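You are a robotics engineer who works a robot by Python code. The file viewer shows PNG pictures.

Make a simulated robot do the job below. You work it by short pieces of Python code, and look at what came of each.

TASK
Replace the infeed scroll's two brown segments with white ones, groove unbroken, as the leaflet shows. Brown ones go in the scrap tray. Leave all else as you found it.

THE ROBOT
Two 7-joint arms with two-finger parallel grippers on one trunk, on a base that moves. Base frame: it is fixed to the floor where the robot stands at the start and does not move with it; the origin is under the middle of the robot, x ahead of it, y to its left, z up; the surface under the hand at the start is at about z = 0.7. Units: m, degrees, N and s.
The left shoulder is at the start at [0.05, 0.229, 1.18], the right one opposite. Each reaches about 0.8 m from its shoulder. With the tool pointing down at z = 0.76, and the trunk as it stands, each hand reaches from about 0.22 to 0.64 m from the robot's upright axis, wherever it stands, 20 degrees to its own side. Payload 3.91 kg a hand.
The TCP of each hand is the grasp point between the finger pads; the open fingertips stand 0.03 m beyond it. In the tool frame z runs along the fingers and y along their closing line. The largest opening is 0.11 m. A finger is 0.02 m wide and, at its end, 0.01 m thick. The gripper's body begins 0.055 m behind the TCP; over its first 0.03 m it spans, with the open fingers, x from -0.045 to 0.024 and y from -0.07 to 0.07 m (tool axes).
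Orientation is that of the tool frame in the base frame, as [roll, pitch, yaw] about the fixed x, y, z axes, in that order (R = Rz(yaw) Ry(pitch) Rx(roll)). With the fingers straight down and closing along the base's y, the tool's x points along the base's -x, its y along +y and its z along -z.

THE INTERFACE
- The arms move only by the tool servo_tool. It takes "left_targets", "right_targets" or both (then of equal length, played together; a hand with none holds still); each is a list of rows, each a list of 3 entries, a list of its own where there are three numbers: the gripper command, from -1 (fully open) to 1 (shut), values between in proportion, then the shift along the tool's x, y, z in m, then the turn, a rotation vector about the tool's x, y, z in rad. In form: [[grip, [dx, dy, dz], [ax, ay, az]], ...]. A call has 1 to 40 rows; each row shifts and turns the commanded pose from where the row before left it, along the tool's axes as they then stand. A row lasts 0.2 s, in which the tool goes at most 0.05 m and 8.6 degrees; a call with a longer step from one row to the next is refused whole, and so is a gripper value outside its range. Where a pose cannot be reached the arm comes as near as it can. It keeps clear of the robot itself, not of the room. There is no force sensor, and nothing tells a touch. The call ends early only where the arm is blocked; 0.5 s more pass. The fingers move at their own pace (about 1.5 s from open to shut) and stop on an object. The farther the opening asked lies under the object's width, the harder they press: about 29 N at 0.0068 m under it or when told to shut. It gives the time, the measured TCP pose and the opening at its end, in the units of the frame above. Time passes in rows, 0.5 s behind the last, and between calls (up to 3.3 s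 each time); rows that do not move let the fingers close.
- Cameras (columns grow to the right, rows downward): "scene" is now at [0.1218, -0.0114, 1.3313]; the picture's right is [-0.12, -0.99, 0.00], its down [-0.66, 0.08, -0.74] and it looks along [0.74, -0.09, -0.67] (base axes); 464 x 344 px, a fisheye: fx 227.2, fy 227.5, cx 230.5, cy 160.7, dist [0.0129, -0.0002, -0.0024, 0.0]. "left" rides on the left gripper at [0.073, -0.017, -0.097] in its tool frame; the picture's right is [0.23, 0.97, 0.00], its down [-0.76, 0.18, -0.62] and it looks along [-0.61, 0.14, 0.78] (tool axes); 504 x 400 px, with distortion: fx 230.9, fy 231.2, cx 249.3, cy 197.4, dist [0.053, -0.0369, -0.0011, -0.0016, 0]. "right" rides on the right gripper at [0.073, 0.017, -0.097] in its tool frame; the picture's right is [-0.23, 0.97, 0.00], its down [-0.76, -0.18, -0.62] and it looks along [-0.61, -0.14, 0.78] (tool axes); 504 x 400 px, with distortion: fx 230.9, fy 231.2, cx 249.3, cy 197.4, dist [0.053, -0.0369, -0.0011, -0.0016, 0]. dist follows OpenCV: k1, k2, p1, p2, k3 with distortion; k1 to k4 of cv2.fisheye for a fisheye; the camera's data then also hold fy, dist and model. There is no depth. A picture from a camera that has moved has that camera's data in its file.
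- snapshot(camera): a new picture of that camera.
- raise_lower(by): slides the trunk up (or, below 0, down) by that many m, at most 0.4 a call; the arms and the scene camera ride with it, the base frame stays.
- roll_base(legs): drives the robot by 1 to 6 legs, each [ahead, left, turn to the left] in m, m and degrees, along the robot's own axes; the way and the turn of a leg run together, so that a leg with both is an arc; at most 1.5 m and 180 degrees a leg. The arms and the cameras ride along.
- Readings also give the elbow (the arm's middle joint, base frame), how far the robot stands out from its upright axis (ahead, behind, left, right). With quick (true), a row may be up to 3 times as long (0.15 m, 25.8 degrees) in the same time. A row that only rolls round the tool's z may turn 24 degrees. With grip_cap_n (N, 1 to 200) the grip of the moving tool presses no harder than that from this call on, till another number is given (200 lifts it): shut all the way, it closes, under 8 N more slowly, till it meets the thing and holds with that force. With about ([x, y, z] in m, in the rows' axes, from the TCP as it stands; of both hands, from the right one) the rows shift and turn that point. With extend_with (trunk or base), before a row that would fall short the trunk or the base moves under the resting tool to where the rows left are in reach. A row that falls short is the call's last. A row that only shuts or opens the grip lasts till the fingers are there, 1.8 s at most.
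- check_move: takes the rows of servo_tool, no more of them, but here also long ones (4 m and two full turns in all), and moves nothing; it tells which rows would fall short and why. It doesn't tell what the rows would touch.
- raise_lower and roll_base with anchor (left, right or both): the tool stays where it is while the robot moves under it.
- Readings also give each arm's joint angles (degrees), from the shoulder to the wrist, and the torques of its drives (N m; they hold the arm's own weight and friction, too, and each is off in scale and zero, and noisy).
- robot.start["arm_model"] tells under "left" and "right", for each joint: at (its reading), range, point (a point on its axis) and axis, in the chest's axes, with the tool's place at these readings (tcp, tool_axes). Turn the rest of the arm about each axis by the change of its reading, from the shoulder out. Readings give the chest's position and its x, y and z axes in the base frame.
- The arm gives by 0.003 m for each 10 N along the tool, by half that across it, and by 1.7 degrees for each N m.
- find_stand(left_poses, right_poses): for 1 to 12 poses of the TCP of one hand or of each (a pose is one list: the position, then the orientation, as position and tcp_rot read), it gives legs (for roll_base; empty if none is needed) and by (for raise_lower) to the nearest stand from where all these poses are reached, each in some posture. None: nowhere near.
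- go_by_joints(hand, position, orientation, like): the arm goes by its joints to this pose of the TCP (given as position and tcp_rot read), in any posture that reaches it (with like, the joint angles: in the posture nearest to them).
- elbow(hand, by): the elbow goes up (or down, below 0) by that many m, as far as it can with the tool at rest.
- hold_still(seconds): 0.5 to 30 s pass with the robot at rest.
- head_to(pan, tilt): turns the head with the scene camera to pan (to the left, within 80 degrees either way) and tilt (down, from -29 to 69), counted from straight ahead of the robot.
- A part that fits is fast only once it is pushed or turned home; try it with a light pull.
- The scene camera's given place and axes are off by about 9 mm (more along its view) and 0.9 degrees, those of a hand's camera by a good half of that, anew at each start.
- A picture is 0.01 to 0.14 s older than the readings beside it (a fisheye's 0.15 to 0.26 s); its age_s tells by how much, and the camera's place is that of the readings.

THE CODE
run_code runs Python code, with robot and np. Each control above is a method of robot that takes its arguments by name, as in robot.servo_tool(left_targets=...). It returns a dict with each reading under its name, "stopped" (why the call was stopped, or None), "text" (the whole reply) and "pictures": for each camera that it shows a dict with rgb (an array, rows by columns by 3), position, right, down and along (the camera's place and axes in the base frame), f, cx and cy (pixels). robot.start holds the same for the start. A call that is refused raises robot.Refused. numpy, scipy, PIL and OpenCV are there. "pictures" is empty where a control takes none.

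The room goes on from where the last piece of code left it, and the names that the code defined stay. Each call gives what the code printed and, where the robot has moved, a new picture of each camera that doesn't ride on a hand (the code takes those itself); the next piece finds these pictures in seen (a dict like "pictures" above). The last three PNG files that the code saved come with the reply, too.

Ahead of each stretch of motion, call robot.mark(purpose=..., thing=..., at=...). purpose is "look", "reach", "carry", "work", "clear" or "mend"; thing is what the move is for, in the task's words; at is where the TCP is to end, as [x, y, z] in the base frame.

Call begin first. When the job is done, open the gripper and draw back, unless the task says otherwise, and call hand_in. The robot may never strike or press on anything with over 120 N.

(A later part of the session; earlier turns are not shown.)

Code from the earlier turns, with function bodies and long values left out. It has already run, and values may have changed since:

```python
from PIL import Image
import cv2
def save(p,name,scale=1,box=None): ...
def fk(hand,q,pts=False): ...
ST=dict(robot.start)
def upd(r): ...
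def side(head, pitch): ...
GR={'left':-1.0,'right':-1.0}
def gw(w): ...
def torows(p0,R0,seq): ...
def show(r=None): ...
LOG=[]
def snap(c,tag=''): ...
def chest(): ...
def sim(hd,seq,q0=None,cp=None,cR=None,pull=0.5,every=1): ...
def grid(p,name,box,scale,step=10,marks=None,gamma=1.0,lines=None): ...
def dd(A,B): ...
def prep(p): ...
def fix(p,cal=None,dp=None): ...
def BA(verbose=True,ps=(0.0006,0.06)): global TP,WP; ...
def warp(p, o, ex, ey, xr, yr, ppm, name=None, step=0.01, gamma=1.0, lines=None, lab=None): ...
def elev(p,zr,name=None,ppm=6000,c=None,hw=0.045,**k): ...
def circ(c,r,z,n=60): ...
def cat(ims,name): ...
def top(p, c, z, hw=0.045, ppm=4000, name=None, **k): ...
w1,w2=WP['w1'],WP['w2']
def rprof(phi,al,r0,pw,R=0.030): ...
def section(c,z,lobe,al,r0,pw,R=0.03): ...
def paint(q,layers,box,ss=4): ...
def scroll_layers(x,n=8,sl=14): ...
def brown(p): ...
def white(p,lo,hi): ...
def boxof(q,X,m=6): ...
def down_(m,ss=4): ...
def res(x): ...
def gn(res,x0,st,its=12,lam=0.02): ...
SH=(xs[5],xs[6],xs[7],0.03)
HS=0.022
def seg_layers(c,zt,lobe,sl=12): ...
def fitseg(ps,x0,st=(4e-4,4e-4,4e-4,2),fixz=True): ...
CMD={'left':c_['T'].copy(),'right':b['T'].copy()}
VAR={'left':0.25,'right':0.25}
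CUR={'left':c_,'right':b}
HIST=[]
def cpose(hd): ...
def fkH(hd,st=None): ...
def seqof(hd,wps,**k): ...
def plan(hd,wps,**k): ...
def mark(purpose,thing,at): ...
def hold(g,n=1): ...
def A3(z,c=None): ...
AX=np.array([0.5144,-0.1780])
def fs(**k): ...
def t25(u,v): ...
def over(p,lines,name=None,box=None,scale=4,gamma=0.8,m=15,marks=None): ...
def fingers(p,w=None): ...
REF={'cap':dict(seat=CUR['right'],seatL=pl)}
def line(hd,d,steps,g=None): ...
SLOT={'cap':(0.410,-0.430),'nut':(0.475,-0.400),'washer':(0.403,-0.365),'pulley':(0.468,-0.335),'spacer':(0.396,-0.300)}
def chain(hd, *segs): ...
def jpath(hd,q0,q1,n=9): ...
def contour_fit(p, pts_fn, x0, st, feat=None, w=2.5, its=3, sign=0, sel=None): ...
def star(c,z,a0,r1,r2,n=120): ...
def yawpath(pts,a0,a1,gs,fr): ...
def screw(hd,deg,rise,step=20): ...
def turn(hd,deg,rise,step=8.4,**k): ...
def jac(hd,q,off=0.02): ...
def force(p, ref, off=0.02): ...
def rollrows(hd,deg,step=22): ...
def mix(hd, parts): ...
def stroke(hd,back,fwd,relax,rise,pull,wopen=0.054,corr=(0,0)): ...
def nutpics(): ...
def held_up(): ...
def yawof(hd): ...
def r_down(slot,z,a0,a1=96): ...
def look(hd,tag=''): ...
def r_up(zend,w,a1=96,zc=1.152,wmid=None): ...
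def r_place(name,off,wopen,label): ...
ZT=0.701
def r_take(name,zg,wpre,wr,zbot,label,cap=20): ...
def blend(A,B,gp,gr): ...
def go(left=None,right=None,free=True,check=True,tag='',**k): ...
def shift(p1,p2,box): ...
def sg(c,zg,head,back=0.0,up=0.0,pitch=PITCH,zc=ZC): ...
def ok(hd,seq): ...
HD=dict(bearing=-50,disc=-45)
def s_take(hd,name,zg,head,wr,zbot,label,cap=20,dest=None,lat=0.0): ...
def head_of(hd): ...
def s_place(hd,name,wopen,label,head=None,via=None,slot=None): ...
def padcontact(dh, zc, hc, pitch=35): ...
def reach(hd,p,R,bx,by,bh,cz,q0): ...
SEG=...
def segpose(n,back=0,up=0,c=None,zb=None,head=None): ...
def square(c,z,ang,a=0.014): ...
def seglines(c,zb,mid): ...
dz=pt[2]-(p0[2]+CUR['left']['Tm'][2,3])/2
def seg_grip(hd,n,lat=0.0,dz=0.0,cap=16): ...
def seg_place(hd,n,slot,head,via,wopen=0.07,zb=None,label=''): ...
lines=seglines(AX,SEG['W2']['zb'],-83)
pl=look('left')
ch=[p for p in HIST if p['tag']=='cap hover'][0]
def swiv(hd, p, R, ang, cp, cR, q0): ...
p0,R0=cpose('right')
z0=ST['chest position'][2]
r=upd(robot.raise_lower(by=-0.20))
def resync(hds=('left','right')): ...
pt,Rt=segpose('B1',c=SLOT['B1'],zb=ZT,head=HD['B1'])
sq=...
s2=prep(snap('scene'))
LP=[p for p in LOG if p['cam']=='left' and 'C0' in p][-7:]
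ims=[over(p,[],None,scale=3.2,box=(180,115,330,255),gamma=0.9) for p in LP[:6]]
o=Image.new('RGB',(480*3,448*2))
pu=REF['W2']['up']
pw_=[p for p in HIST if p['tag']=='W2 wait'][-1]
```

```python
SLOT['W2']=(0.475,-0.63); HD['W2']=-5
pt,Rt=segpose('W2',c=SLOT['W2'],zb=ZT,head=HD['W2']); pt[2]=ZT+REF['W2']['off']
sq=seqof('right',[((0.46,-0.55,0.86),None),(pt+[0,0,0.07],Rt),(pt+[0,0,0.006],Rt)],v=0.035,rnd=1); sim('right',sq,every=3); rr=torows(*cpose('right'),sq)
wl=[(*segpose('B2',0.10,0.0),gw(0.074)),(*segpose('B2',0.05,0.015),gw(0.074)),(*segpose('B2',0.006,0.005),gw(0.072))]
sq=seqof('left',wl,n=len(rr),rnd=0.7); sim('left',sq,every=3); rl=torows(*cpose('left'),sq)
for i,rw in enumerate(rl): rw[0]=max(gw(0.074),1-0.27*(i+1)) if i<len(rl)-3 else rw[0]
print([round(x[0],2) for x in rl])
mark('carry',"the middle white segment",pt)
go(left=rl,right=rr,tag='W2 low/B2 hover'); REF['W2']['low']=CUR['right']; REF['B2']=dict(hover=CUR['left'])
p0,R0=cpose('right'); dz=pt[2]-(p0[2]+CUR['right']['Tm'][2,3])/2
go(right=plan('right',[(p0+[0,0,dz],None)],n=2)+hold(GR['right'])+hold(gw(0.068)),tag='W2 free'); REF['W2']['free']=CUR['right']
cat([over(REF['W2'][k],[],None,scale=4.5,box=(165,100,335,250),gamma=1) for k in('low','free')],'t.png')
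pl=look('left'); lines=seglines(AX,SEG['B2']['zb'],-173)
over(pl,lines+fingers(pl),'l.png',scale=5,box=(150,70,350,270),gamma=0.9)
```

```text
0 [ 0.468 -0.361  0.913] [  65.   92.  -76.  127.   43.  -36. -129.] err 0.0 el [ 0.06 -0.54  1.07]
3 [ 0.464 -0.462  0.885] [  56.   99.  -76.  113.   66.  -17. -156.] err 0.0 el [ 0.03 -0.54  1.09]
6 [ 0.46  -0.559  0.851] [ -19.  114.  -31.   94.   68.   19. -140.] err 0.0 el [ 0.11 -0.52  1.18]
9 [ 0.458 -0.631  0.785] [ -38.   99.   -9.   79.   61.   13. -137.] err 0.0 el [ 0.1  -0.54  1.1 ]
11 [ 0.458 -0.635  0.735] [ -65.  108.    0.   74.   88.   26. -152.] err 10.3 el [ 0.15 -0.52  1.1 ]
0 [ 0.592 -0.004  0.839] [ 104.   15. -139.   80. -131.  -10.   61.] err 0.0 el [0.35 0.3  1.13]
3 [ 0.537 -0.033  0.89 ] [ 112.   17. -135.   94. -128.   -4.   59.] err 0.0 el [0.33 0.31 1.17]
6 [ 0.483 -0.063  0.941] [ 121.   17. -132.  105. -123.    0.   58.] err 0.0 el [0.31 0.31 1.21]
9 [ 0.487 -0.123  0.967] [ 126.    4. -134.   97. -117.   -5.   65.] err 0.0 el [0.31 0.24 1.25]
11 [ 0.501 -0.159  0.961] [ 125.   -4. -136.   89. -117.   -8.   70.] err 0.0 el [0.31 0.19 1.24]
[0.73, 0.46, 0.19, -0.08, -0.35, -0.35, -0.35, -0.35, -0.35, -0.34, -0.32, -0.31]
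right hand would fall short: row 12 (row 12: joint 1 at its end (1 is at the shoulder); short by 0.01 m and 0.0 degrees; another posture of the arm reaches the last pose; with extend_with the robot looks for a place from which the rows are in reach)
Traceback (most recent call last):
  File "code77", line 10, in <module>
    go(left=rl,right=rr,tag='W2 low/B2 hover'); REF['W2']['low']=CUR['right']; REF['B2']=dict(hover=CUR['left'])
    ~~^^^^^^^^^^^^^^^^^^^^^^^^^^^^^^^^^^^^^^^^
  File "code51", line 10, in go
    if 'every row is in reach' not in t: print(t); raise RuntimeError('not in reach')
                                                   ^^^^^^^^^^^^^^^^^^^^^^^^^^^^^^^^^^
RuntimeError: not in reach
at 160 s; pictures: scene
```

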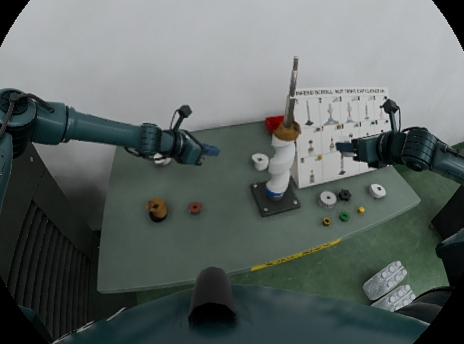

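```python
for hh in(-5,-20):
  pt,Rt=segpose('W2',c=SLOT['W2'],zb=ZT,head=hh); pt[2]=ZT+REF['W2']['off']
  for via in[[((0.47,-0.39,0.81),None),((0.46,-0.56,0.795),Rt)],[((0.48,-0.36,0.80),side(-10,35)),((0.47,-0.55,0.79),Rt)]]:
    sq=seqof('right',via+[(pt+[0,0,0.05],Rt),(pt+[0,0,0.006],Rt)],v=0.035,rnd=1); print(hh,ok('right',sq)); sim('right',sq,every=3)
```

```text
-5 OK
0 [ 0.469 -0.351  0.902] [  64.   90.  -77.  127.   38.  -37. -124.] err 0.0 el [ 0.07 -0.54  1.07]
3 [ 0.469 -0.398  0.817] [  55.   89.  -85.  116.   16.  -22. -109.] err 0.0 el [ 0.07 -0.54  1.06]
6 [ 0.464 -0.494  0.801] [  54.   93.  -86.  105.   10.  -13. -100.] err 0.0 el [ 0.06 -0.54  1.07]
9 [ 0.459 -0.595  0.787] [ 56.  92. -91.  88.   8.   0. -95.] err 0.0 el [ 0.06 -0.54  1.07]
12 [ 0.458 -0.635  0.735] [  44.   84.  -86.   71.   39.   11. -125.] err 0.0 el [ 0.09 -0.53  1.04]
-5 OK
0 [ 0.47  -0.347  0.901] [  64.   89.  -77.  128.   35.  -41. -119.] err 0.0 el [ 0.08 -0.54  1.07]
3 [ 0.479 -0.368  0.809] [ 53.  79. -82. 121.   8. -51. -92.] err 0.0 el [ 0.12 -0.53  1.03]
6 [ 0.475 -0.461  0.795] [ 51.  88. -83. 110.   6. -29. -92.] err 0.0 el [ 0.08 -0.54  1.05]
9 [ 0.468 -0.562  0.788] [ 49.  91. -83.  93.   8.  -6. -94.] err 0.0 el [ 0.06 -0.54  1.07]
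12 [ 0.458 -0.635  0.752] [  48.   86.  -88.   74.   32.   10. -118.] err 0.0 el [ 0.08 -0.54  1.05]
13 [ 0.458 -0.635  0.735] [  43.   84.  -85.   71.   38.   11. -125.] err 0.0 el [ 0.09 -0.53  1.04]
-20 OK
0 [ 0.469 -0.351  0.902] [  64.   90.  -77.  127.   38.  -37. -124.] err 0.0 el [ 0.07 -0.54  1.07]
3 [ 0.469 -0.397  0.818] [  55.   89.  -85.  116.   16.  -22. -109.] err 0.0 el [ 0.07 -0.54  1.06]
6 [ 0.464 -0.491  0.801] [ 53.  91. -86. 109.   7. -25. -91.] err 0.0 el [ 0.06 -0.54  1.07]
9 [ 0.459 -0.591  0.788] [ 52.  91. -86.  95.   7. -20. -85.] err 0.0 el [ 0.06 -0.54  1.07]
12 [ 0.458 -0.63   0.735] [ 43.  85. -84.  81. -20. -13. -58.] err 0.0 el [ 0.09 -0.54  1.04]
-20 OK
0 [ 0.47  -0.347  0.901] [  64.   89.  -77.  128.   35.  -41. -119.] err 0.0 el [ 0.08 -0.54  1.07]
3 [ 0.478 -0.367  0.81 ] [ 53.  79. -82. 121.   8. -51. -92.] err 0.0 el [ 0.12 -0.53  1.03]
6 [ 0.475 -0.458  0.795] [ 51.  86. -82. 112.   7. -40. -88.] err 0.0 el [ 0.09 -0.54  1.05]
9 [ 0.468 -0.558  0.788] [ 49.  90. -82. 100.   8. -27. -86.] err 0.0 el [ 0.07 -0.54  1.06]
12 [ 0.458 -0.63   0.751] [ 43.  87. -82.  83. -11. -13. -67.] err 0.0 el [ 0.08 -0.54  1.05]
13 [ 0.458 -0.63   0.735] [ 39.  85. -80.  81. -19. -13. -59.] err 0.0 el [ 0.09 -0.54  1.04]
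at 160 s; pictures: scene
```

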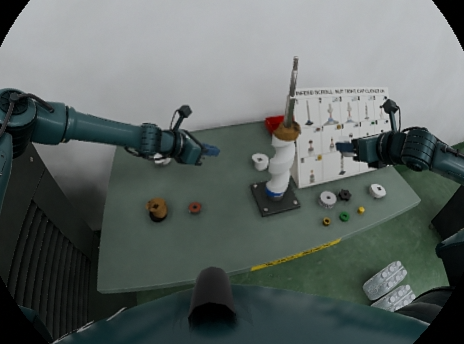

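```python
HD['W2']=-13; pt,Rt=segpose('W2',c=SLOT['W2'],zb=ZT,head=HD['W2']); pt[2]=ZT+REF['W2']['off']
rr=plan('right',[((0.47,-0.39,0.815),None),((0.46,-0.56,0.80),Rt),(pt+[0,0,0.055],Rt),(pt+[0,0,0.006],Rt)],v=0.035,rnd=0.8)
rl=plan('left',wl,n=len(rr),rnd=0.7)
for i,rw in enumerate(rl): rw[0]=max(gw(0.074),1-0.27*(i+1)) if i<len(rl)-3 else rw[0]
mark('carry',"the middle white segment",pt)
go(left=rl,right=rr,tag='W2 low/B2 hover'); REF['W2']['low']=CUR['right']; REF['B2']=dict(hover=CUR['left'])
p0,R0=cpose('right'); dz=pt[2]-(p0[2]+CUR['right']['Tm'][2,3])/2
go(right=plan('right',[(p0+[0,0,dz],None)],n=2)+hold(GR['right'])+hold(gw(0.068)),tag='W2 free'); REF['W2']['free']=CUR['right']
cat([over(REF['W2'][k],[],None,scale=4.5,box=(165,100,335,250),gamma=1) for k in('low','free')],'t.png')
pl=look('left'); lines=seglines(AX,SEG['B2']['zb'],-173)
over(pl,lines+fingers(pl),'l.png',scale=5,box=(150,70,350,270),gamma=0.9)
```

```text
left at [ 0.4997 -0.1597  0.9603] w 0.0725 meas-cmd [-1.19 -0.53 -0.73 -0.02 -0.02  0.14] q [125, -4, -136, 89, -115, -7, 68] tq [13.38, 2.81, 6.77, -3.68, 0.15, -0.24, -0.05]
right at [ 0.457  -0.6316  0.7331] w 0.0484 meas-cmd [-0.85  0.92 -2.02  0.21  0.09 -0.01] q [38, 84, -79, 77, -64, -6, -18] tq [5.29, 10.44, 5.47, -1.28, -0.14, -0.71, -0.02]
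t 163.8 chest [0.0004, 0.0004, 1.0733]
right at [ 0.4572 -0.6315  0.7294] w 0.0685 meas-cmd [ 0.43  0.26  1.05  0.16  0.11 -0.07] q [38, 84, -79, 76, -65, -6, -18] tq [5.7, 10.37, 5.29, -0.82, -0.13, -0.75, -0.02]
t 164.8 chest [0.0005, 0.0002, 1.0733]
at 165 s; pictures: scene, t.png, l.png
```

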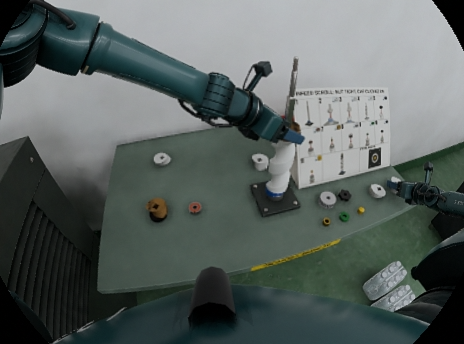

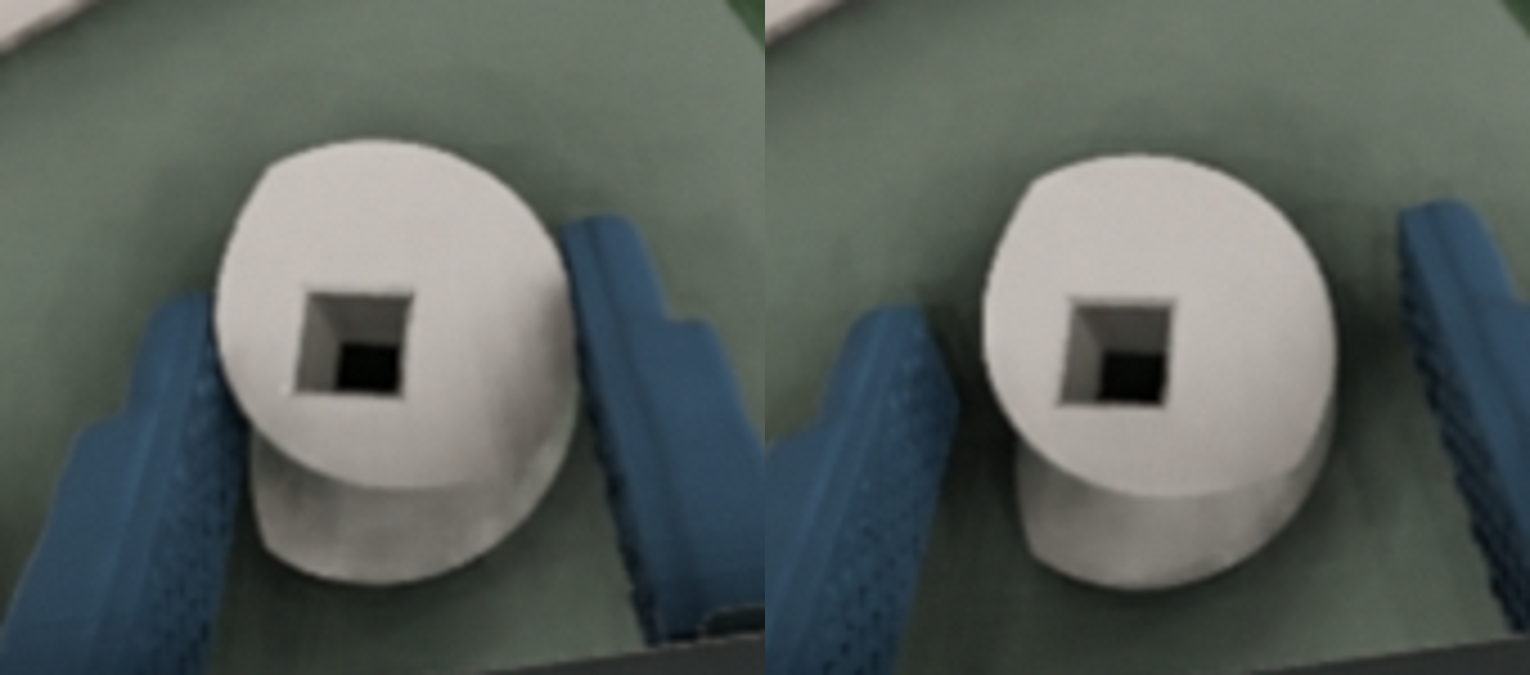

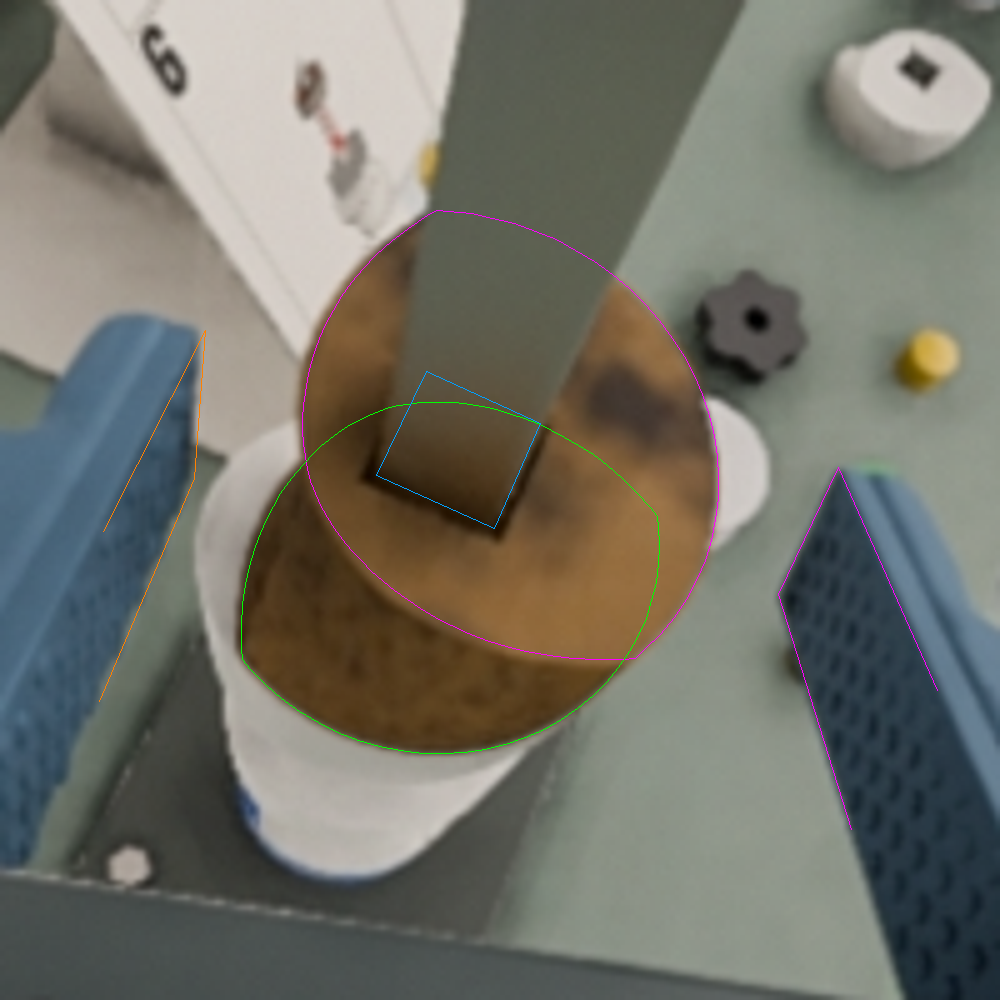

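```python
mark('reach',"the lower brown segment",segpose('B2')[0])
seg_grip('left','B2',lat=0.0,cap=15)
SLOT['B2']=(0.67,-0.005); HD['B2']=-50
mark('carry',"the lower brown segment",segpose('B2',c=SLOT['B2'],zb=ZT,head=HD['B2'])[0])
p0,R0=cpose('left'); p1,R1=cpose('right')
rl=line('left',(0,0,1),[0.005,0.012,0.02,0.025,0.028,0.028,0.028,0.028,0.02])
rr=plan('right',[(p1+[0,0,0.06],None),(p1+[-0.02,0.04,0.13],None)],n=len(rl),rnd=0.5)
go(left=rl,right=rr,tag='B2 up'); pl=CUR['left']; REF['B2']['up']=pl
cat([over(p,[],None,scale=4.5,box=(165,100,335,250),gamma=0.9) for p in(REF['B2']['seat'],pl)],'l.png')
pt,Rt=segpose('B2',c=SLOT['B2'],zb=ZT,head=HD['B2']); p0,R0=cpose('left')
sq=seqof('left',[(p0+[0.025,0.085,0],None),(pt+[0,0,0.08],Rt),(pt,Rt)],v=0.04,rnd=1); sim('left',sq,every=2); print(ok('left',sq))
```

```text
left at [ 0.503  -0.1648  0.9561] w 0.0483 meas-cmd [ 0.61 -1.24 -0.08 -0.04 -0.12  0.16] q [125, -6, -137, 87, -115, -8, 68] tq [13.98, 3.42, 6.55, -3.5, 0.13, -0.25, -0.04]
t 166.4 chest [0.0005, 0.0002, 1.0733]
force [ 0.4 -0.3 -0.2]
left at [ 0.5028 -0.1633  1.1477] w 0.0479 meas-cmd [-0.2   1.72 -2.63 -0.1  -0.05 -0.02] q [150, -10, -144, 77, -141, -32, 117] tq [11.66, 5.73, 3.23, -5.04, 0.47, 0.52, -0.07]
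right at [ 0.4359 -0.5916  0.8571] w 0.0685 meas-cmd [-1.43 -0.1  -2.53  0.14  0.13 -0.1 ] q [45, 102, -73, 102, 39, -13, -118] tq [3.32, 7.9, 6.25, -1.15, -0.28, 0.4, -0.04]
t 168.9 chest [-0.0, -0.0, 1.071]
0 [ 0.508 -0.145  1.148] [ 149.   -7. -143.   78. -143.  -32.  116.] err 0.0 el [0.22 0.18 1.32]
2 [ 0.531 -0.082  1.134] [ 146.    2. -145.   82. -148.  -33.  111.] err 0.0 el [0.24 0.23 1.32]
4 [ 0.557 -0.06   1.07 ] [ 139.    5. -145.   85. -148.  -24.  105.] err 0.0 el [0.27 0.25 1.29]
6 [ 0.583 -0.043  1.   ] [ 129.    7. -144.   84. -146.  -17.   97.] err 0.0 el [0.3  0.26 1.25]
8 [ 0.61  -0.026  0.929] [ 117.   10. -142.   80. -144.  -11.   89.] err 0.0 el [0.33 0.27 1.2 ]
10 [ 0.636 -0.009  0.859] [ 105.   11. -139.   72. -142.   -8.   81.] err 0.0 el [0.35 0.28 1.13]
12 [0.654 0.003 0.786] [  92.   10. -135.   61. -141.   -8.   73.] err 0.0 el [0.36 0.27 1.07]
14 [0.655 0.004 0.728] [  83.    7. -133.   51. -139.  -10.   67.] err 0.0 el [0.35 0.26 1.02]
OK
at 169 s; pictures: scene, l.png
```

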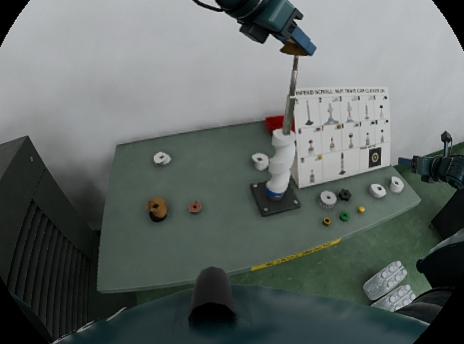

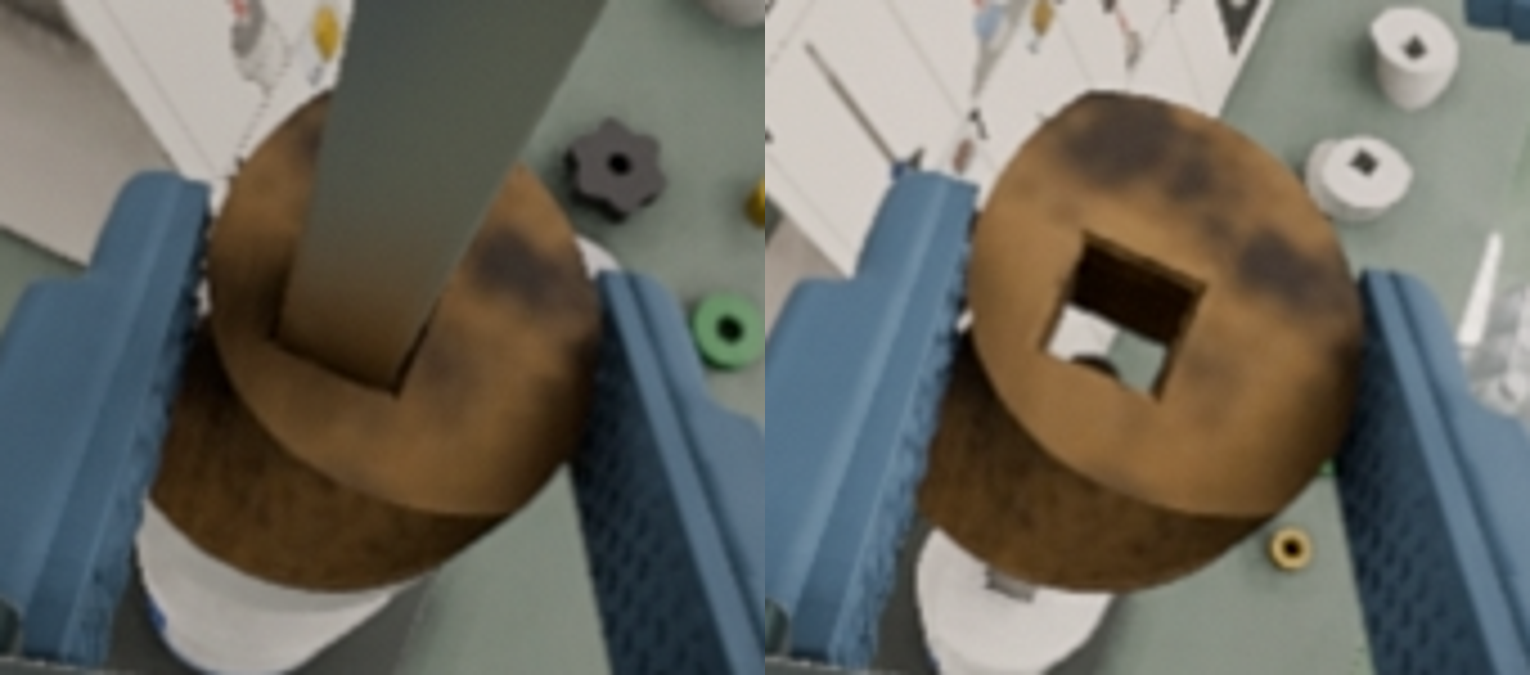

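```python
p0,R0=cpose('left')
seg_place('left','B2',SLOT['B2'],HD['B2'],[(p0+[0.025,0.085,0],None)],wopen=0.07,label="the lower brown segment")
s3=prep(snap('scene'))
# fallen segment from the scene camera
def fitbrown(p,x0,st=(4e-4,4e-4,2)):
    q=fix(p);bx=boxof(q,np.r_[circ(x0,0.038,x0[2]),circ(x0,0.038,x0[2]-HS)],2); B=brown(p)[bx[1]:bx[3],bx[0]:bx[2]].astype(np.float32)
    B[down_(paint(q,[(circ(x0,0.014,x0[2]),1)],bx))>0]=1; B=cv2.GaussianBlur(B,(0,0),0.6)
    f=lambda y:(cv2.GaussianBlur(down_(paint(q,seg_layers(y[:2],x0[2],y[2]),bx)),(0,0),1.0)-B).ravel()
    return gn(f,[x0[0],x0[1],x0[3]],st,12)
for l0 in(65,155,-25,-115): print(fitbrown(s3,[0.497,0.163,0.735,l0]))
```

```text
left at [0.6576 0.0029 0.7348] w 0.0477 meas-cmd [ 3.61 -0.92  0.27  0.1  -0.09  0.18] q [83, 8, -133, 52, -142, -10, 70] tq [18.3, -0.31, 6.55, -2.29, 0.17, -0.19, 0.0]
t 172.4 chest [-0.0, -0.0, 1.0714]
left at [0.6575 0.0024 0.7288] w 0.0696 meas-cmd [-0.07 -0.92  0.47  0.06 -0.11  0.11] q [82, 7, -133, 51, -142, -10, 70] tq [18.06, -1.52, 6.32, -2.26, 0.15, -0.28, 0.02]
t 173.7 chest [-0.0, -0.0, 1.0713]
(array([0.4938, 0.1631, 3.9386]), np.float32(5.339386))
(array([0.4939, 0.1631, 3.7999]), np.float32(5.4269004))
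(array([0.4938, 0.1631, 4.1643]), np.float32(5.3914366))
(array([0.4942, 0.1634, 0.9846]), np.float32(5.9379044))
at 174 s; pictures: scene, t.png
```

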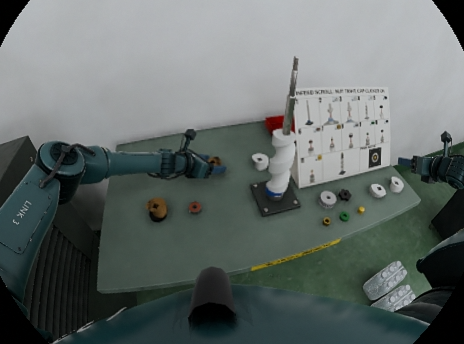

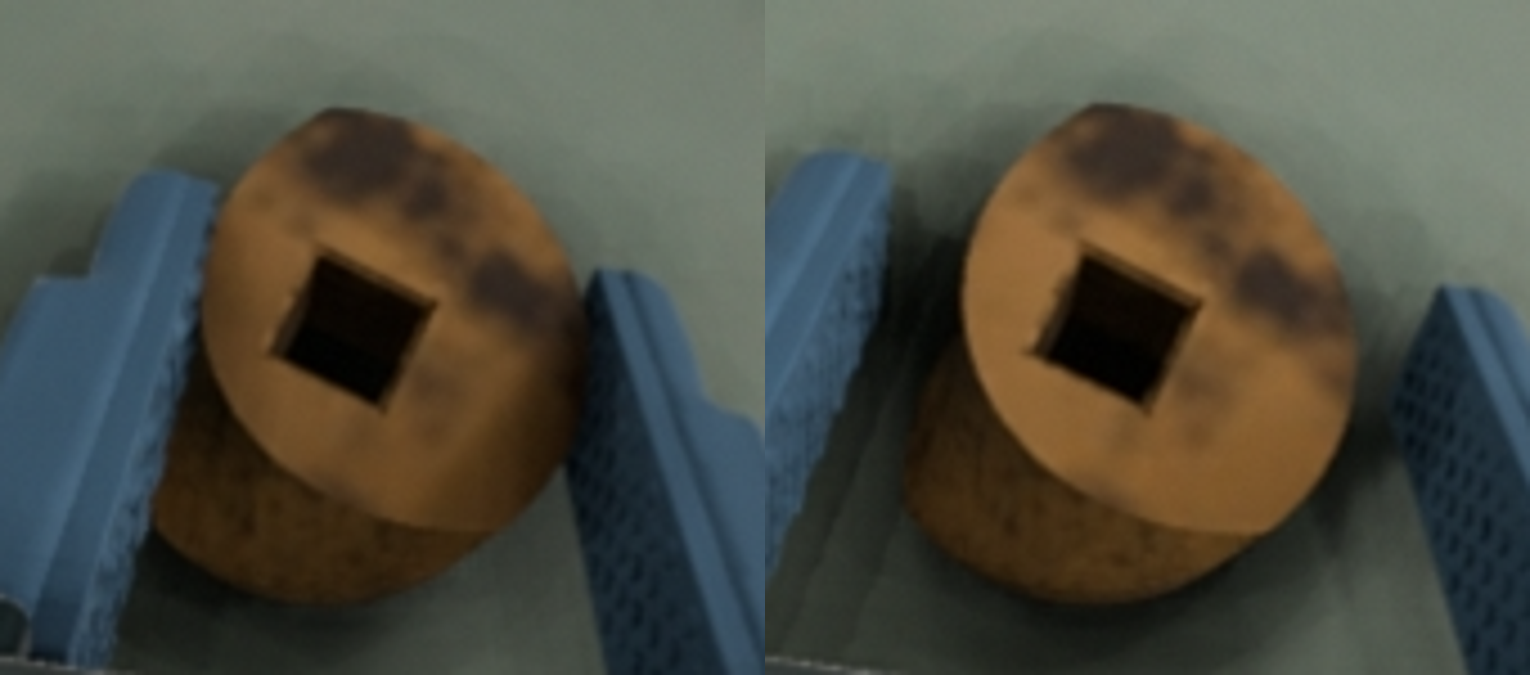

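```python
T1=sg((0.850,-0.360),0.725,-62,pitch=50,zc=0.014); T2=sg((0.825,-0.298),0.725,-59,pitch=50,zc=0.014)
print(fs(left=[T1,T2]))
print(fs(left=[T1,T2,sg(w1,0.72,-66),sg(SLOT['B2'],0.72,-50,pitch=50)]))
for p in[(0.86,-0.1),(0.89,-0.1),(0.92,-0.1),(0.89,0.05),(0.92,0.05),(0.89,-0.25)]:
    print(p,fs(left=[((*p,0.78),side(-90,90))]))
```

```text
legs: [[0.075, -0.225, 0.0], [0.0, 0.0, -60.0]] by: -0.2
legs: [[0.075, -0.225, 0.0], [0.0, 0.0, -60.0]] by: -0.1
(0.86, -0.1) legs: [[0.075, -0.15, 0.0], [0.0, 0.0, -60.0]] by: -0.1
(0.89, -0.1) legs: None by: None
(0.92, -0.1) legs: None by: None
(0.89, 0.05) legs: None by: None
(0.92, 0.05) legs: None by: None
(0.89, -0.25) legs: [[0.675, -0.975, 0.0]] by: -0.1
at 174 s; pictures: scene
```

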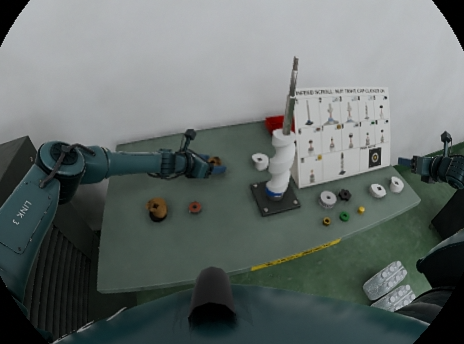

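```python
def floormap(p,z=0.0):
    q=fix(p); im=warp(p,(0,0,z),np.array([0,-1.,0]),np.array([1.,0,0]),(-0.6,1.6),(-1.2,0.9),230,None,step=0.2,gamma=0.7)
    return im
ps=[REF['cap']['set'],ch,[p for p in HIST if p['tag']=='nut 120'][0]]
cat([floormap(p) for p in ps],'s.png')
B1c=np.array([0.494,0.163]); B1mid=-41
def gpose(c,zb,mid,head,pitch,scorner,hc=0.003,back=0,up=0):
    # grip of a segment; the finger's lowest corner lies scorner beyond the axis and hc above the segment's bottom
    th=np.radians(pitch); zc=0.03-(scorner+0.0094*np.sin(th))/np.cos(th); zg=hc+(0.03-zc)*np.sin(th)+0.0094*np.cos(th)
    p,R=sg(c,zb+zg,head,back,up,pitch=pitch,zc=zc)
    X=np.concatenate([section(c,zb+z,mid-45+90*z/HS,*SH) for z in np.linspace(0,HS,23)]); Y=(X-(p-[0,0,up]+back*np.array([np.cos(np.radians(head)),np.sin(np.radians(head)),0])))@R; m=(np.abs(Y[:,0])<0.0094)&(Y[:,2]<0.03)
    lo,hi=Y[m,1].min(),Y[m,1].max(); return p+R[:,1]*(lo+hi)/2,R,hi-lo
p0,R0=cpose('left')
for hh,pit in[(-124,52),(-124,65),(-41,52)]:
    pg,Rg,wd=gpose(B1c,0.713,B1mid,hh,pit,0.002); print(hh,pit,pg,wd)
    sq=seqof('left',[(p0+[0,0,0.06],None),(pg+[0,0,0.07],Rg),(pg,Rg),(pg+[0,0,0.06],Rg),sg((0.70,-0.08),0.80,-58,pitch=pit)],v=0.035,w=8); print(len(sq),ok('left',sq)); sim('left',sq,every=3)
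```

```text
-124 52 [0.5039 0.1672 0.7454] 0.04826571182750117
25 hort: row 8, 9, 10, 11, 12, 21, 22, 23, 24, 25 (row 8: joint 3, 5 at its end (1 is at the shoulder); short by 0.021 m and 7.0 de
0 [0.658 0.002 0.746] [  85.    8. -134.   53. -140.  -10.   70.] err 0.0 el [0.36 0.26 1.03]
3 [0.63  0.032 0.794] [  98.   12. -144.   64. -145.  -22.   72.] err 0.0 el [0.35 0.28 1.1 ]
6 [0.582 0.084 0.802] [ 101.   18. -146.   65. -163.  -42.   69.] err 7.2 el [0.34 0.32 1.11]
7 [0.566 0.101 0.805] [ 100.   20. -146.   65. -163.  -48.   63.] err 29.7 el [0.34 0.33 1.11]
8 [0.55  0.118 0.807] [  99.   21. -146.   63. -163.  -54.   57.] err 54.8 el [0.34 0.33 1.1 ]
9 [0.534 0.135 0.81 ] [  97.   21. -146.   60. -163.  -61.   51.] err 81.8 el [0.34 0.33 1.09]
10 [0.518 0.152 0.813] [  94.   20. -146.   53. -163.  -70.   48.] err 109.9 el [0.34 0.33 1.07]
11 [0.504 0.167 0.811] [  75.    8. -146.    3. -163. -106.   51.] err 124.8 el [0.34 0.26 0.97]
12 [0.504 0.167 0.777] [  71.    9. -146.    3. -163. -103.   48.] err 121.3 el [0.33 0.27 0.95]
13 [0.504 0.167 0.748] [  68.    9. -146.    3. -163.  -99.   45.] err 117.3 el [0.33 0.27 0.94]
14 [0.504 0.167 0.782] [  71.    8. -146.    3. -163. -103.   48.] err 121.9 el [0.34 0.27 0.96]
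15 [0.511 0.158 0.806] [  74.    7. -146.    3. -163. -104.   53.] err 118.7 el [0.34 0.26 0.97]
16 [0.533 0.132 0.807] [  75.    5. -146.    3. -163.  -99.   59.] err 103.4 el [0.34 0.25 0.98]
17 [0.554 0.105 0.808] [  76.    3. -146.    3. -163.  -93.   66.] err 90.9 el [0.35 0.23 0.98]
18 [0.575 0.078 0.809] [  76.    0. -146.    3. -163.  -87.   73.] err 81.0 el [0.35 0.22 0.98]
19 [0.597 0.051 0.81 ] [  99.   11. -146.   57. -163.  -46.   73.] err 51.0 el [0.35 0.28 1.1 ]
20 [0.618 0.024 0.812] [  98.    7. -146.   54. -163.  -42.   81.] err 43.1 el [0.36 0.26 1.1 ]
21 [ 0.64  -0.003  0.813] [  97.    3. -146.   51. -163.  -38.   89.] err 41.1 el [0.36 0.24 1.09]
22 [ 0.661 -0.029  0.814] [  96.   -1. -146.   46. -163.  -33.   97.] err 45.1 el [0.36 0.22 1.09]
23 [ 0.683 -0.056  0.815] [  94.   -4. -146.   42. -163.  -28.  104.] err 54.8 el [0.36 0.2  1.08]
24 [ 0.693 -0.07   0.816] [  93.   -6. -146.   41. -163.  -26.  107.] err 61.6 el [0.36 0.19 1.07]
-124 65 [0.5001 0.1615 0.7472] 0.04826571182750117
26 hort: row 7, 8, 9, 10, 11, 12, 20, 21, 22, 23, 24, 25, 26 (row 7: joint 3, 5 at its end (1 is at the shoulder); short by 0.011 m
0 [0.658 0.002 0.746] [  85.    8. -134.   53. -140.  -10.   70.] err 0.0 el [0.36 0.26 1.03]
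3 [0.631 0.029 0.794] [  99.   10. -146.   64. -144.  -20.   73.] err 0.0 el [0.35 0.27 1.1 ]
5 [0.601 0.06  0.799] [ 102.   15. -146.   68. -163.  -30.   78.] err 2.6 el [0.35 0.3  1.12]
6 [0.585 0.075 0.802] [ 102.   17. -146.   70. -163.  -33.   70.] err 23.6 el [0.34 0.31 1.12]
7 [0.57  0.091 0.805] [ 102.   20. -146.   72. -163.  -35.   63.] err 47.5 el [0.34 0.32 1.12]
8 [0.555 0.106 0.807] [ 102.   21. -146.   73. -163.  -38.   56.] err 73.7 el [0.34 0.33 1.12]
9 [0.539 0.122 0.81 ] [ 102.   23. -146.   74. -163.  -39.   50.] err 101.6 el [0.34 0.34 1.11]
10 [0.524 0.137 0.813] [ 101.   24. -146.   76. -163.  -40.   44.] err 131.0 el [0.33 0.35 1.11]
11 [0.509 0.153 0.816] [ 101.   26. -146.   78. -163.  -40.   37.] err 161.4 el [0.33 0.35 1.11]
12 [0.5   0.162 0.802] [ 100.   27. -146.   80. -163.  -36.   32.] err 175.6 el [0.33 0.36 1.1 ]
13 [0.5   0.162 0.769] [  96.   27. -146.   80. -163.  -32.   28.] err 167.5 el [0.33 0.36 1.08]
14 [0.5   0.162 0.759] [  95.   27. -146.   79. -163.  -31.   27.] err 165.1 el [0.33 0.36 1.08]
15 [0.5   0.162 0.793] [  98.   27. -146.   80. -163.  -35.   30.] err 173.4 el [0.33 0.36 1.1 ]
16 [0.512 0.147 0.808] [ 101.   25. -146.   79. -163.  -37.   37.] err 164.7 el [0.33 0.35 1.11]
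17 [0.534 0.121 0.809] [ 102.   22. -146.   76. -163.  -37.   46.] err 145.6 el [0.34 0.33 1.11]
18 [0.556 0.095 0.81 ] [ 102.   18. -146.   74. -163.  -36.   55.] err 129.4 el [0.34 0.32 1.12]
19 [0.577 0.069 0.811] [ 102.   15. -146.   70. -163.  -34.   64.] err 116.7 el [0.35 0.3  1.12]
20 [0.599 0.043 0.813] [ 102.   11. -146.   67. -163.  -33.   72.] err 107.9 el [0.35 0.28 1.12]
21 [0.62  0.018 0.814] [ 101.    7. -146.   63. -163.  -32.   81.] err 103.3 el [0.35 0.26 1.11]
22 [ 0.642 -0.008  0.815] [ 100.    4. -146.   58. -163.  -30.   89.] err 103.3 el [0.36 0.24 1.11]
23 [ 0.663 -0.034  0.816] [  99.    0. -146.   54. -163.  -28.   97.] err 107.7 el [0.36 0.22 1.1 ]
24 [ 0.685 -0.06   0.818] [  97.   -3. -146.   49. -163.  -26.  104.] err 116.4 el [0.36 0.21 1.09]
25 [ 0.696 -0.073  0.818] [  96.   -4. -146.   47. -163.  -25.  107.] err 122.2 el [0.36 0.2  1.09]
-41 52 [0.4872 0.1689 0.7454] 0.0599990559427
23 hort: row 23 (row 23: the arm is stretched; short by 0.012 m and 1.0 degrees; no clear posture reaches the last pose from here; 
0 [0.658 0.002 0.746] [  85.    8. -134.   53. -140.  -10.   70.] err 0.0 el [0.36 0.26 1.03]
3 [0.616 0.043 0.795] [  98.   19. -135.   78. -136.    0.   67.] err 0.0 el [0.35 0.32 1.1 ]
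6 [0.544 0.114 0.807] [ 106.   34. -137.  100. -129.   12.   57.] err 0.0 el [0.31 0.39 1.13]
9 [0.487 0.169 0.793] [ 105.   48. -134.  112. -126.   23.   47.] err 0.0 el [0.26 0.45 1.11]
12 [0.487 0.169 0.799] [  99.   52. -125.  113. -122.   28.   38.] err 0.0 el [0.25 0.46 1.09]
15 [0.55  0.097 0.809] [  95.   37. -117.   96. -104.   29.   23.] err 0.0 el [0.31 0.4  1.08]
18 [0.616 0.02  0.812] [  87.   20. -106.   71.  -86.   35.   -2.] err 0.0 el [0.34 0.32 1.05]
21 [ 0.682 -0.057  0.815] [ 79. -10. -90.  17. -71.  49. -41.] err 0.1 el [0.35 0.16 1.02]
22 [ 0.693 -0.07   0.816] [ 79. -15. -88.   8. -69.  50. -47.] err 12.1 el [0.34 0.13 1.02]
at 174 s; pictures: scene, s.png
```

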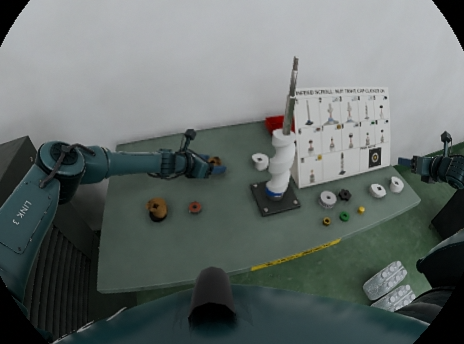

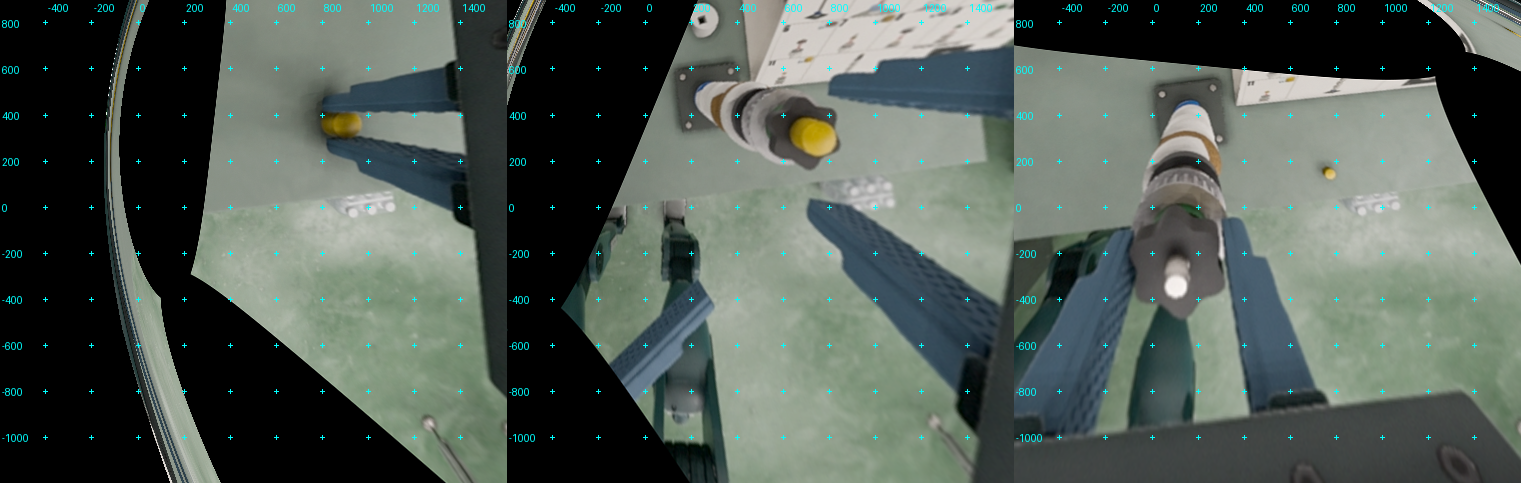

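```python
pg,Rg,wd=gpose(B1c,0.713,B1mid,-46,52,0.0,hc=0.0025); print(pg,wd)
p0,R0=cpose('left'); p1,R1=cpose('right')
rl=plan('left',[(p0+[0,0,0.055],None),((0.535,0.115,0.805),Rg,gw(0.08))],v=0.035,rnd=1)
sq=seqof('right',[((0.42,-0.44,0.86),side(-5,40))],n=len(rl)); sim('right',sq,every=3)
mark('mend',"the fallen brown segment",pg)
go(left=rl,right=torows(*cpose('right'),sq),tag='B1 way'); print(ST['left_elbow'],ST['right_elbow'])
sim('left',seqof('left',[(pg+[0,0,0.03],Rg),(pg,Rg)],v=0.03))
save(CUR['left'],'l.png',2)
```

```text
[0.4863 0.171  0.7449] 0.0599990559427
0 [ 0.435 -0.581  0.857] [  47.  103.  -75.  104.   36.  -14. -116.] err 0.0 el [ 0.02 -0.54  1.11]
3 [ 0.428 -0.516  0.859] [  48.  104.  -75.  115.   32.  -22. -112.] err 0.0 el [ 0.02 -0.53  1.11]
6 [ 0.421 -0.451  0.86 ] [  48.  102.  -73.  125.   31.  -30. -111.] err 0.0 el [ 0.02 -0.54  1.11]
7 [ 0.42 -0.44  0.86] [  48.  102.  -73.  126.   31.  -32. -111.] err 0.0 el [ 0.02 -0.54  1.11]
left at [0.5343 0.1154 0.8068] w 0.0801 meas-cmd [-1.04  0.58  2.73 -0.05 -0.19 -0.27] q [114, 27, -147, 101, -113, 8, 48] tq [14.51, -1.68, 7.04, -2.06, 0.05, -0.53, -0.01]
right at [ 0.4214 -0.4389  0.8621] w 0.0685 meas-cmd [ 2.11  1.59  3.18  0.02 -0.21 -0.13] q [47, 101, -71, 126, 31, -32, -111] tq [3.71, 6.07, 5.73, 0.14, -0.41, 0.19, -0.07]
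t 175.8 chest [0.0007, -0.0007, 1.0722]
[0.3134, 0.3608, 1.1704] [0.0268, -0.537, 1.1065]
0 [0.526 0.125 0.801] [ 111.   31. -144.  102. -113.   11.   44.] err 0.0 el [0.31 0.38 1.16]
1 [0.51  0.144 0.79 ] [ 108.   39. -140.  106. -118.   14.   42.] err 0.0 el [0.29 0.41 1.13]
2 [0.493 0.163 0.779] [ 104.   45. -137.  108. -121.   17.   38.] err 0.0 el [0.27 0.44 1.11]
3 [0.486 0.171 0.759] [  98.   48. -133.  108. -124.   18.   37.] err 0.0 el [0.27 0.45 1.09]
4 [0.486 0.171 0.745] [  93.   49. -129.  106. -125.   19.   35.] err 0.0 el [0.26 0.45 1.07]
at 176 s; pictures: scene, l.png
```

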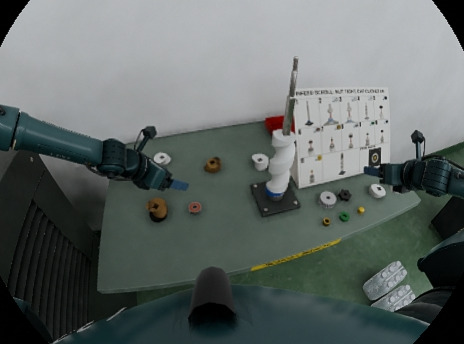

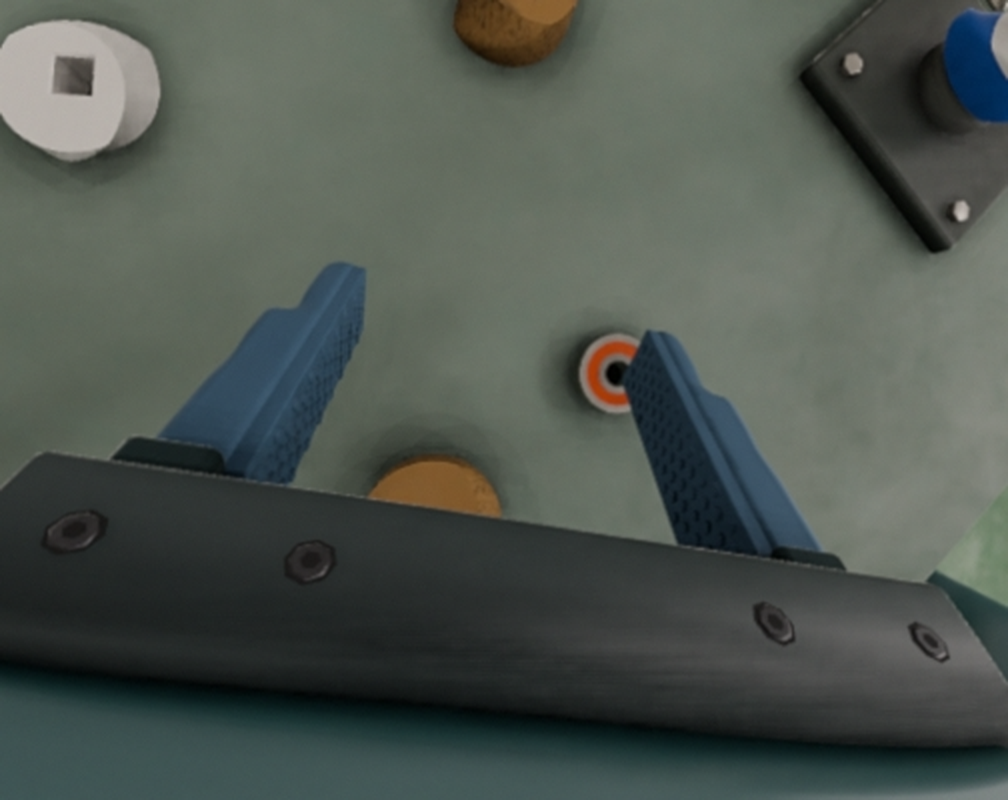

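```python
def cabclear(hd='left'):
    cp,cR=chest(); o=cp+fk(hd,ST[hd+'_joint angles'],True)[2]@cR.T; best=9
    for A_,B_ in((o[1],o[3]),(o[3],o[5])):
        for s in np.linspace(0,1,15):
            X=A_*(1-s)+B_*s; dy=max(0,(0.473-0.109*(0.531-X[0]))-X[1]); dz=max(0,X[2]-0.996); dx=max(0,X[0]-0.535); best=min(best,np.sqrt(dy*dy+dz*dz+dx*dx))
    return round(best,3)
go(left=plan('left',[(pg+[0.004,-0.004,0.045],Rg),(pg+[0,0,0.028],Rg)],v=0.03,rnd=0.5),tag='B1 hover2'); pl=CUR['left']; print(ST['left_elbow'],cabclear())
x,c=fitbrown(pl,[*B1c,0.735,B1mid+45]); print(x,c)
over(pl,seglines(x[:2],0.713,x[2]-45)+[circ(SLOT['disc'],0.0245,0.713)]+fingers(pl),'l.png',scale=5,box=(150,90,350,270),gamma=0.8)
```

```text
left at [0.487  0.1721 0.7718] w 0.0801 meas-cmd [ 0.81  1.24 -1.2  -0.1  -0.14 -0.28] q [100, 50, -132, 109, -118, 20, 32] tq [12.43, -2.16, 8.45, -0.63, -0.08, -0.66, -0.02]
t 177.0 chest [0.0003, -0.0008, 1.0666]
[0.2611, 0.4569, 1.0926] 0.066
[ 0.4969  0.1653 20.7116] 42.43216
at 177 s; pictures: scene, l.png
```

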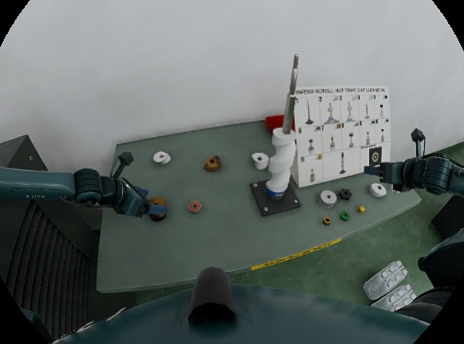

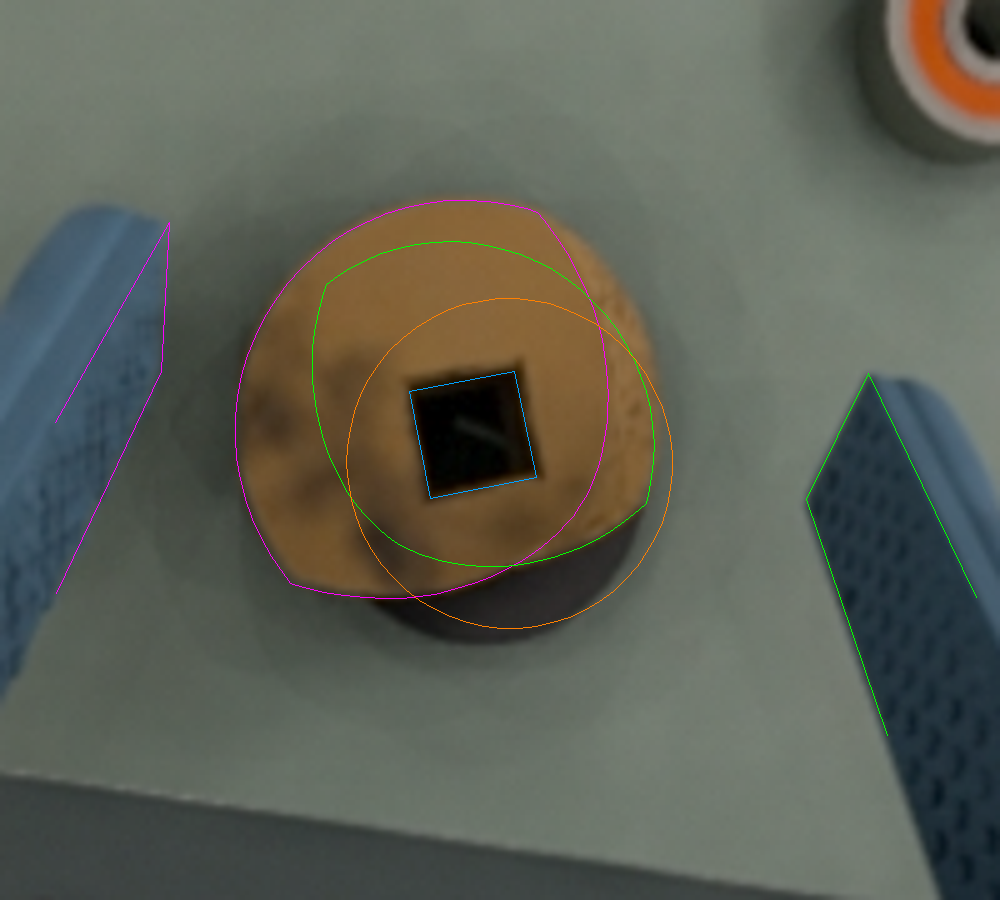

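```python
B1c=x[:2].copy(); B1mid=x[2]-45
r=upd(robot.elbow(hand='left',by=0.07)); show(); print(cabclear()); resync(['left'])
pg,Rg,wd=gpose(B1c,0.713,B1mid,-28,52,0.0,hc=0.002); print(pg,wd)
sq=seqof('left',[(pg+[0,0,0.015],Rg),(pg,Rg)],v=0.012,w=6); sim('left',sq); print(ok('left',sq))
```

```text
left [0.4882 0.1727 0.7714] [179.9 -38.1 -46.3] w 0.0801 q [ 108.   43. -144.  109. -131.   12.   50.] el [0.28 0.43 1.13]
right [ 0.4226 -0.4383  0.8634] [-179.8  -49.8   -5.2] w 0.0685 q [  48.  101.  -71.  126.   32.  -33. -112.] el [ 0.02 -0.54  1.1 ]
t 177.8 stopped None chest [-0.0015, -0.0012, 1.0718] [-0.0004, -0.0026, 0.3]
0.098
left moved [ 0.34  0.68  0.28 -0.13 -0.09 -0.29]
[0.4872 0.1705 0.7444] 0.059999948302594405
0 [0.487 0.172 0.77 ] [ 104.   46. -139.  109. -130.   16.   49.] err 0.0 el [0.27 0.44 1.11]
1 [0.487 0.172 0.767] [  98.   49. -131.  110. -135.   24.   53.] err 0.0 el [0.26 0.45 1.09]
2 [0.487 0.171 0.763] [  93.   50. -125.  111. -139.   31.   58.] err 0.0 el [0.26 0.46 1.07]
3 [0.487 0.17  0.76 ] [  88.   50. -120.  112. -143.   37.   64.] err 0.0 el [0.26 0.46 1.05]
4 [0.487 0.17  0.75 ] [  85.   50. -117.  111. -144.   37.   63.] err 0.0 el [0.26 0.46 1.04]
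5 [0.487 0.17  0.744] [  82.   51. -115.  111. -145.   37.   62.] err 0.0 el [0.25 0.46 1.04]
OK
at 178 s; pictures: scene
```

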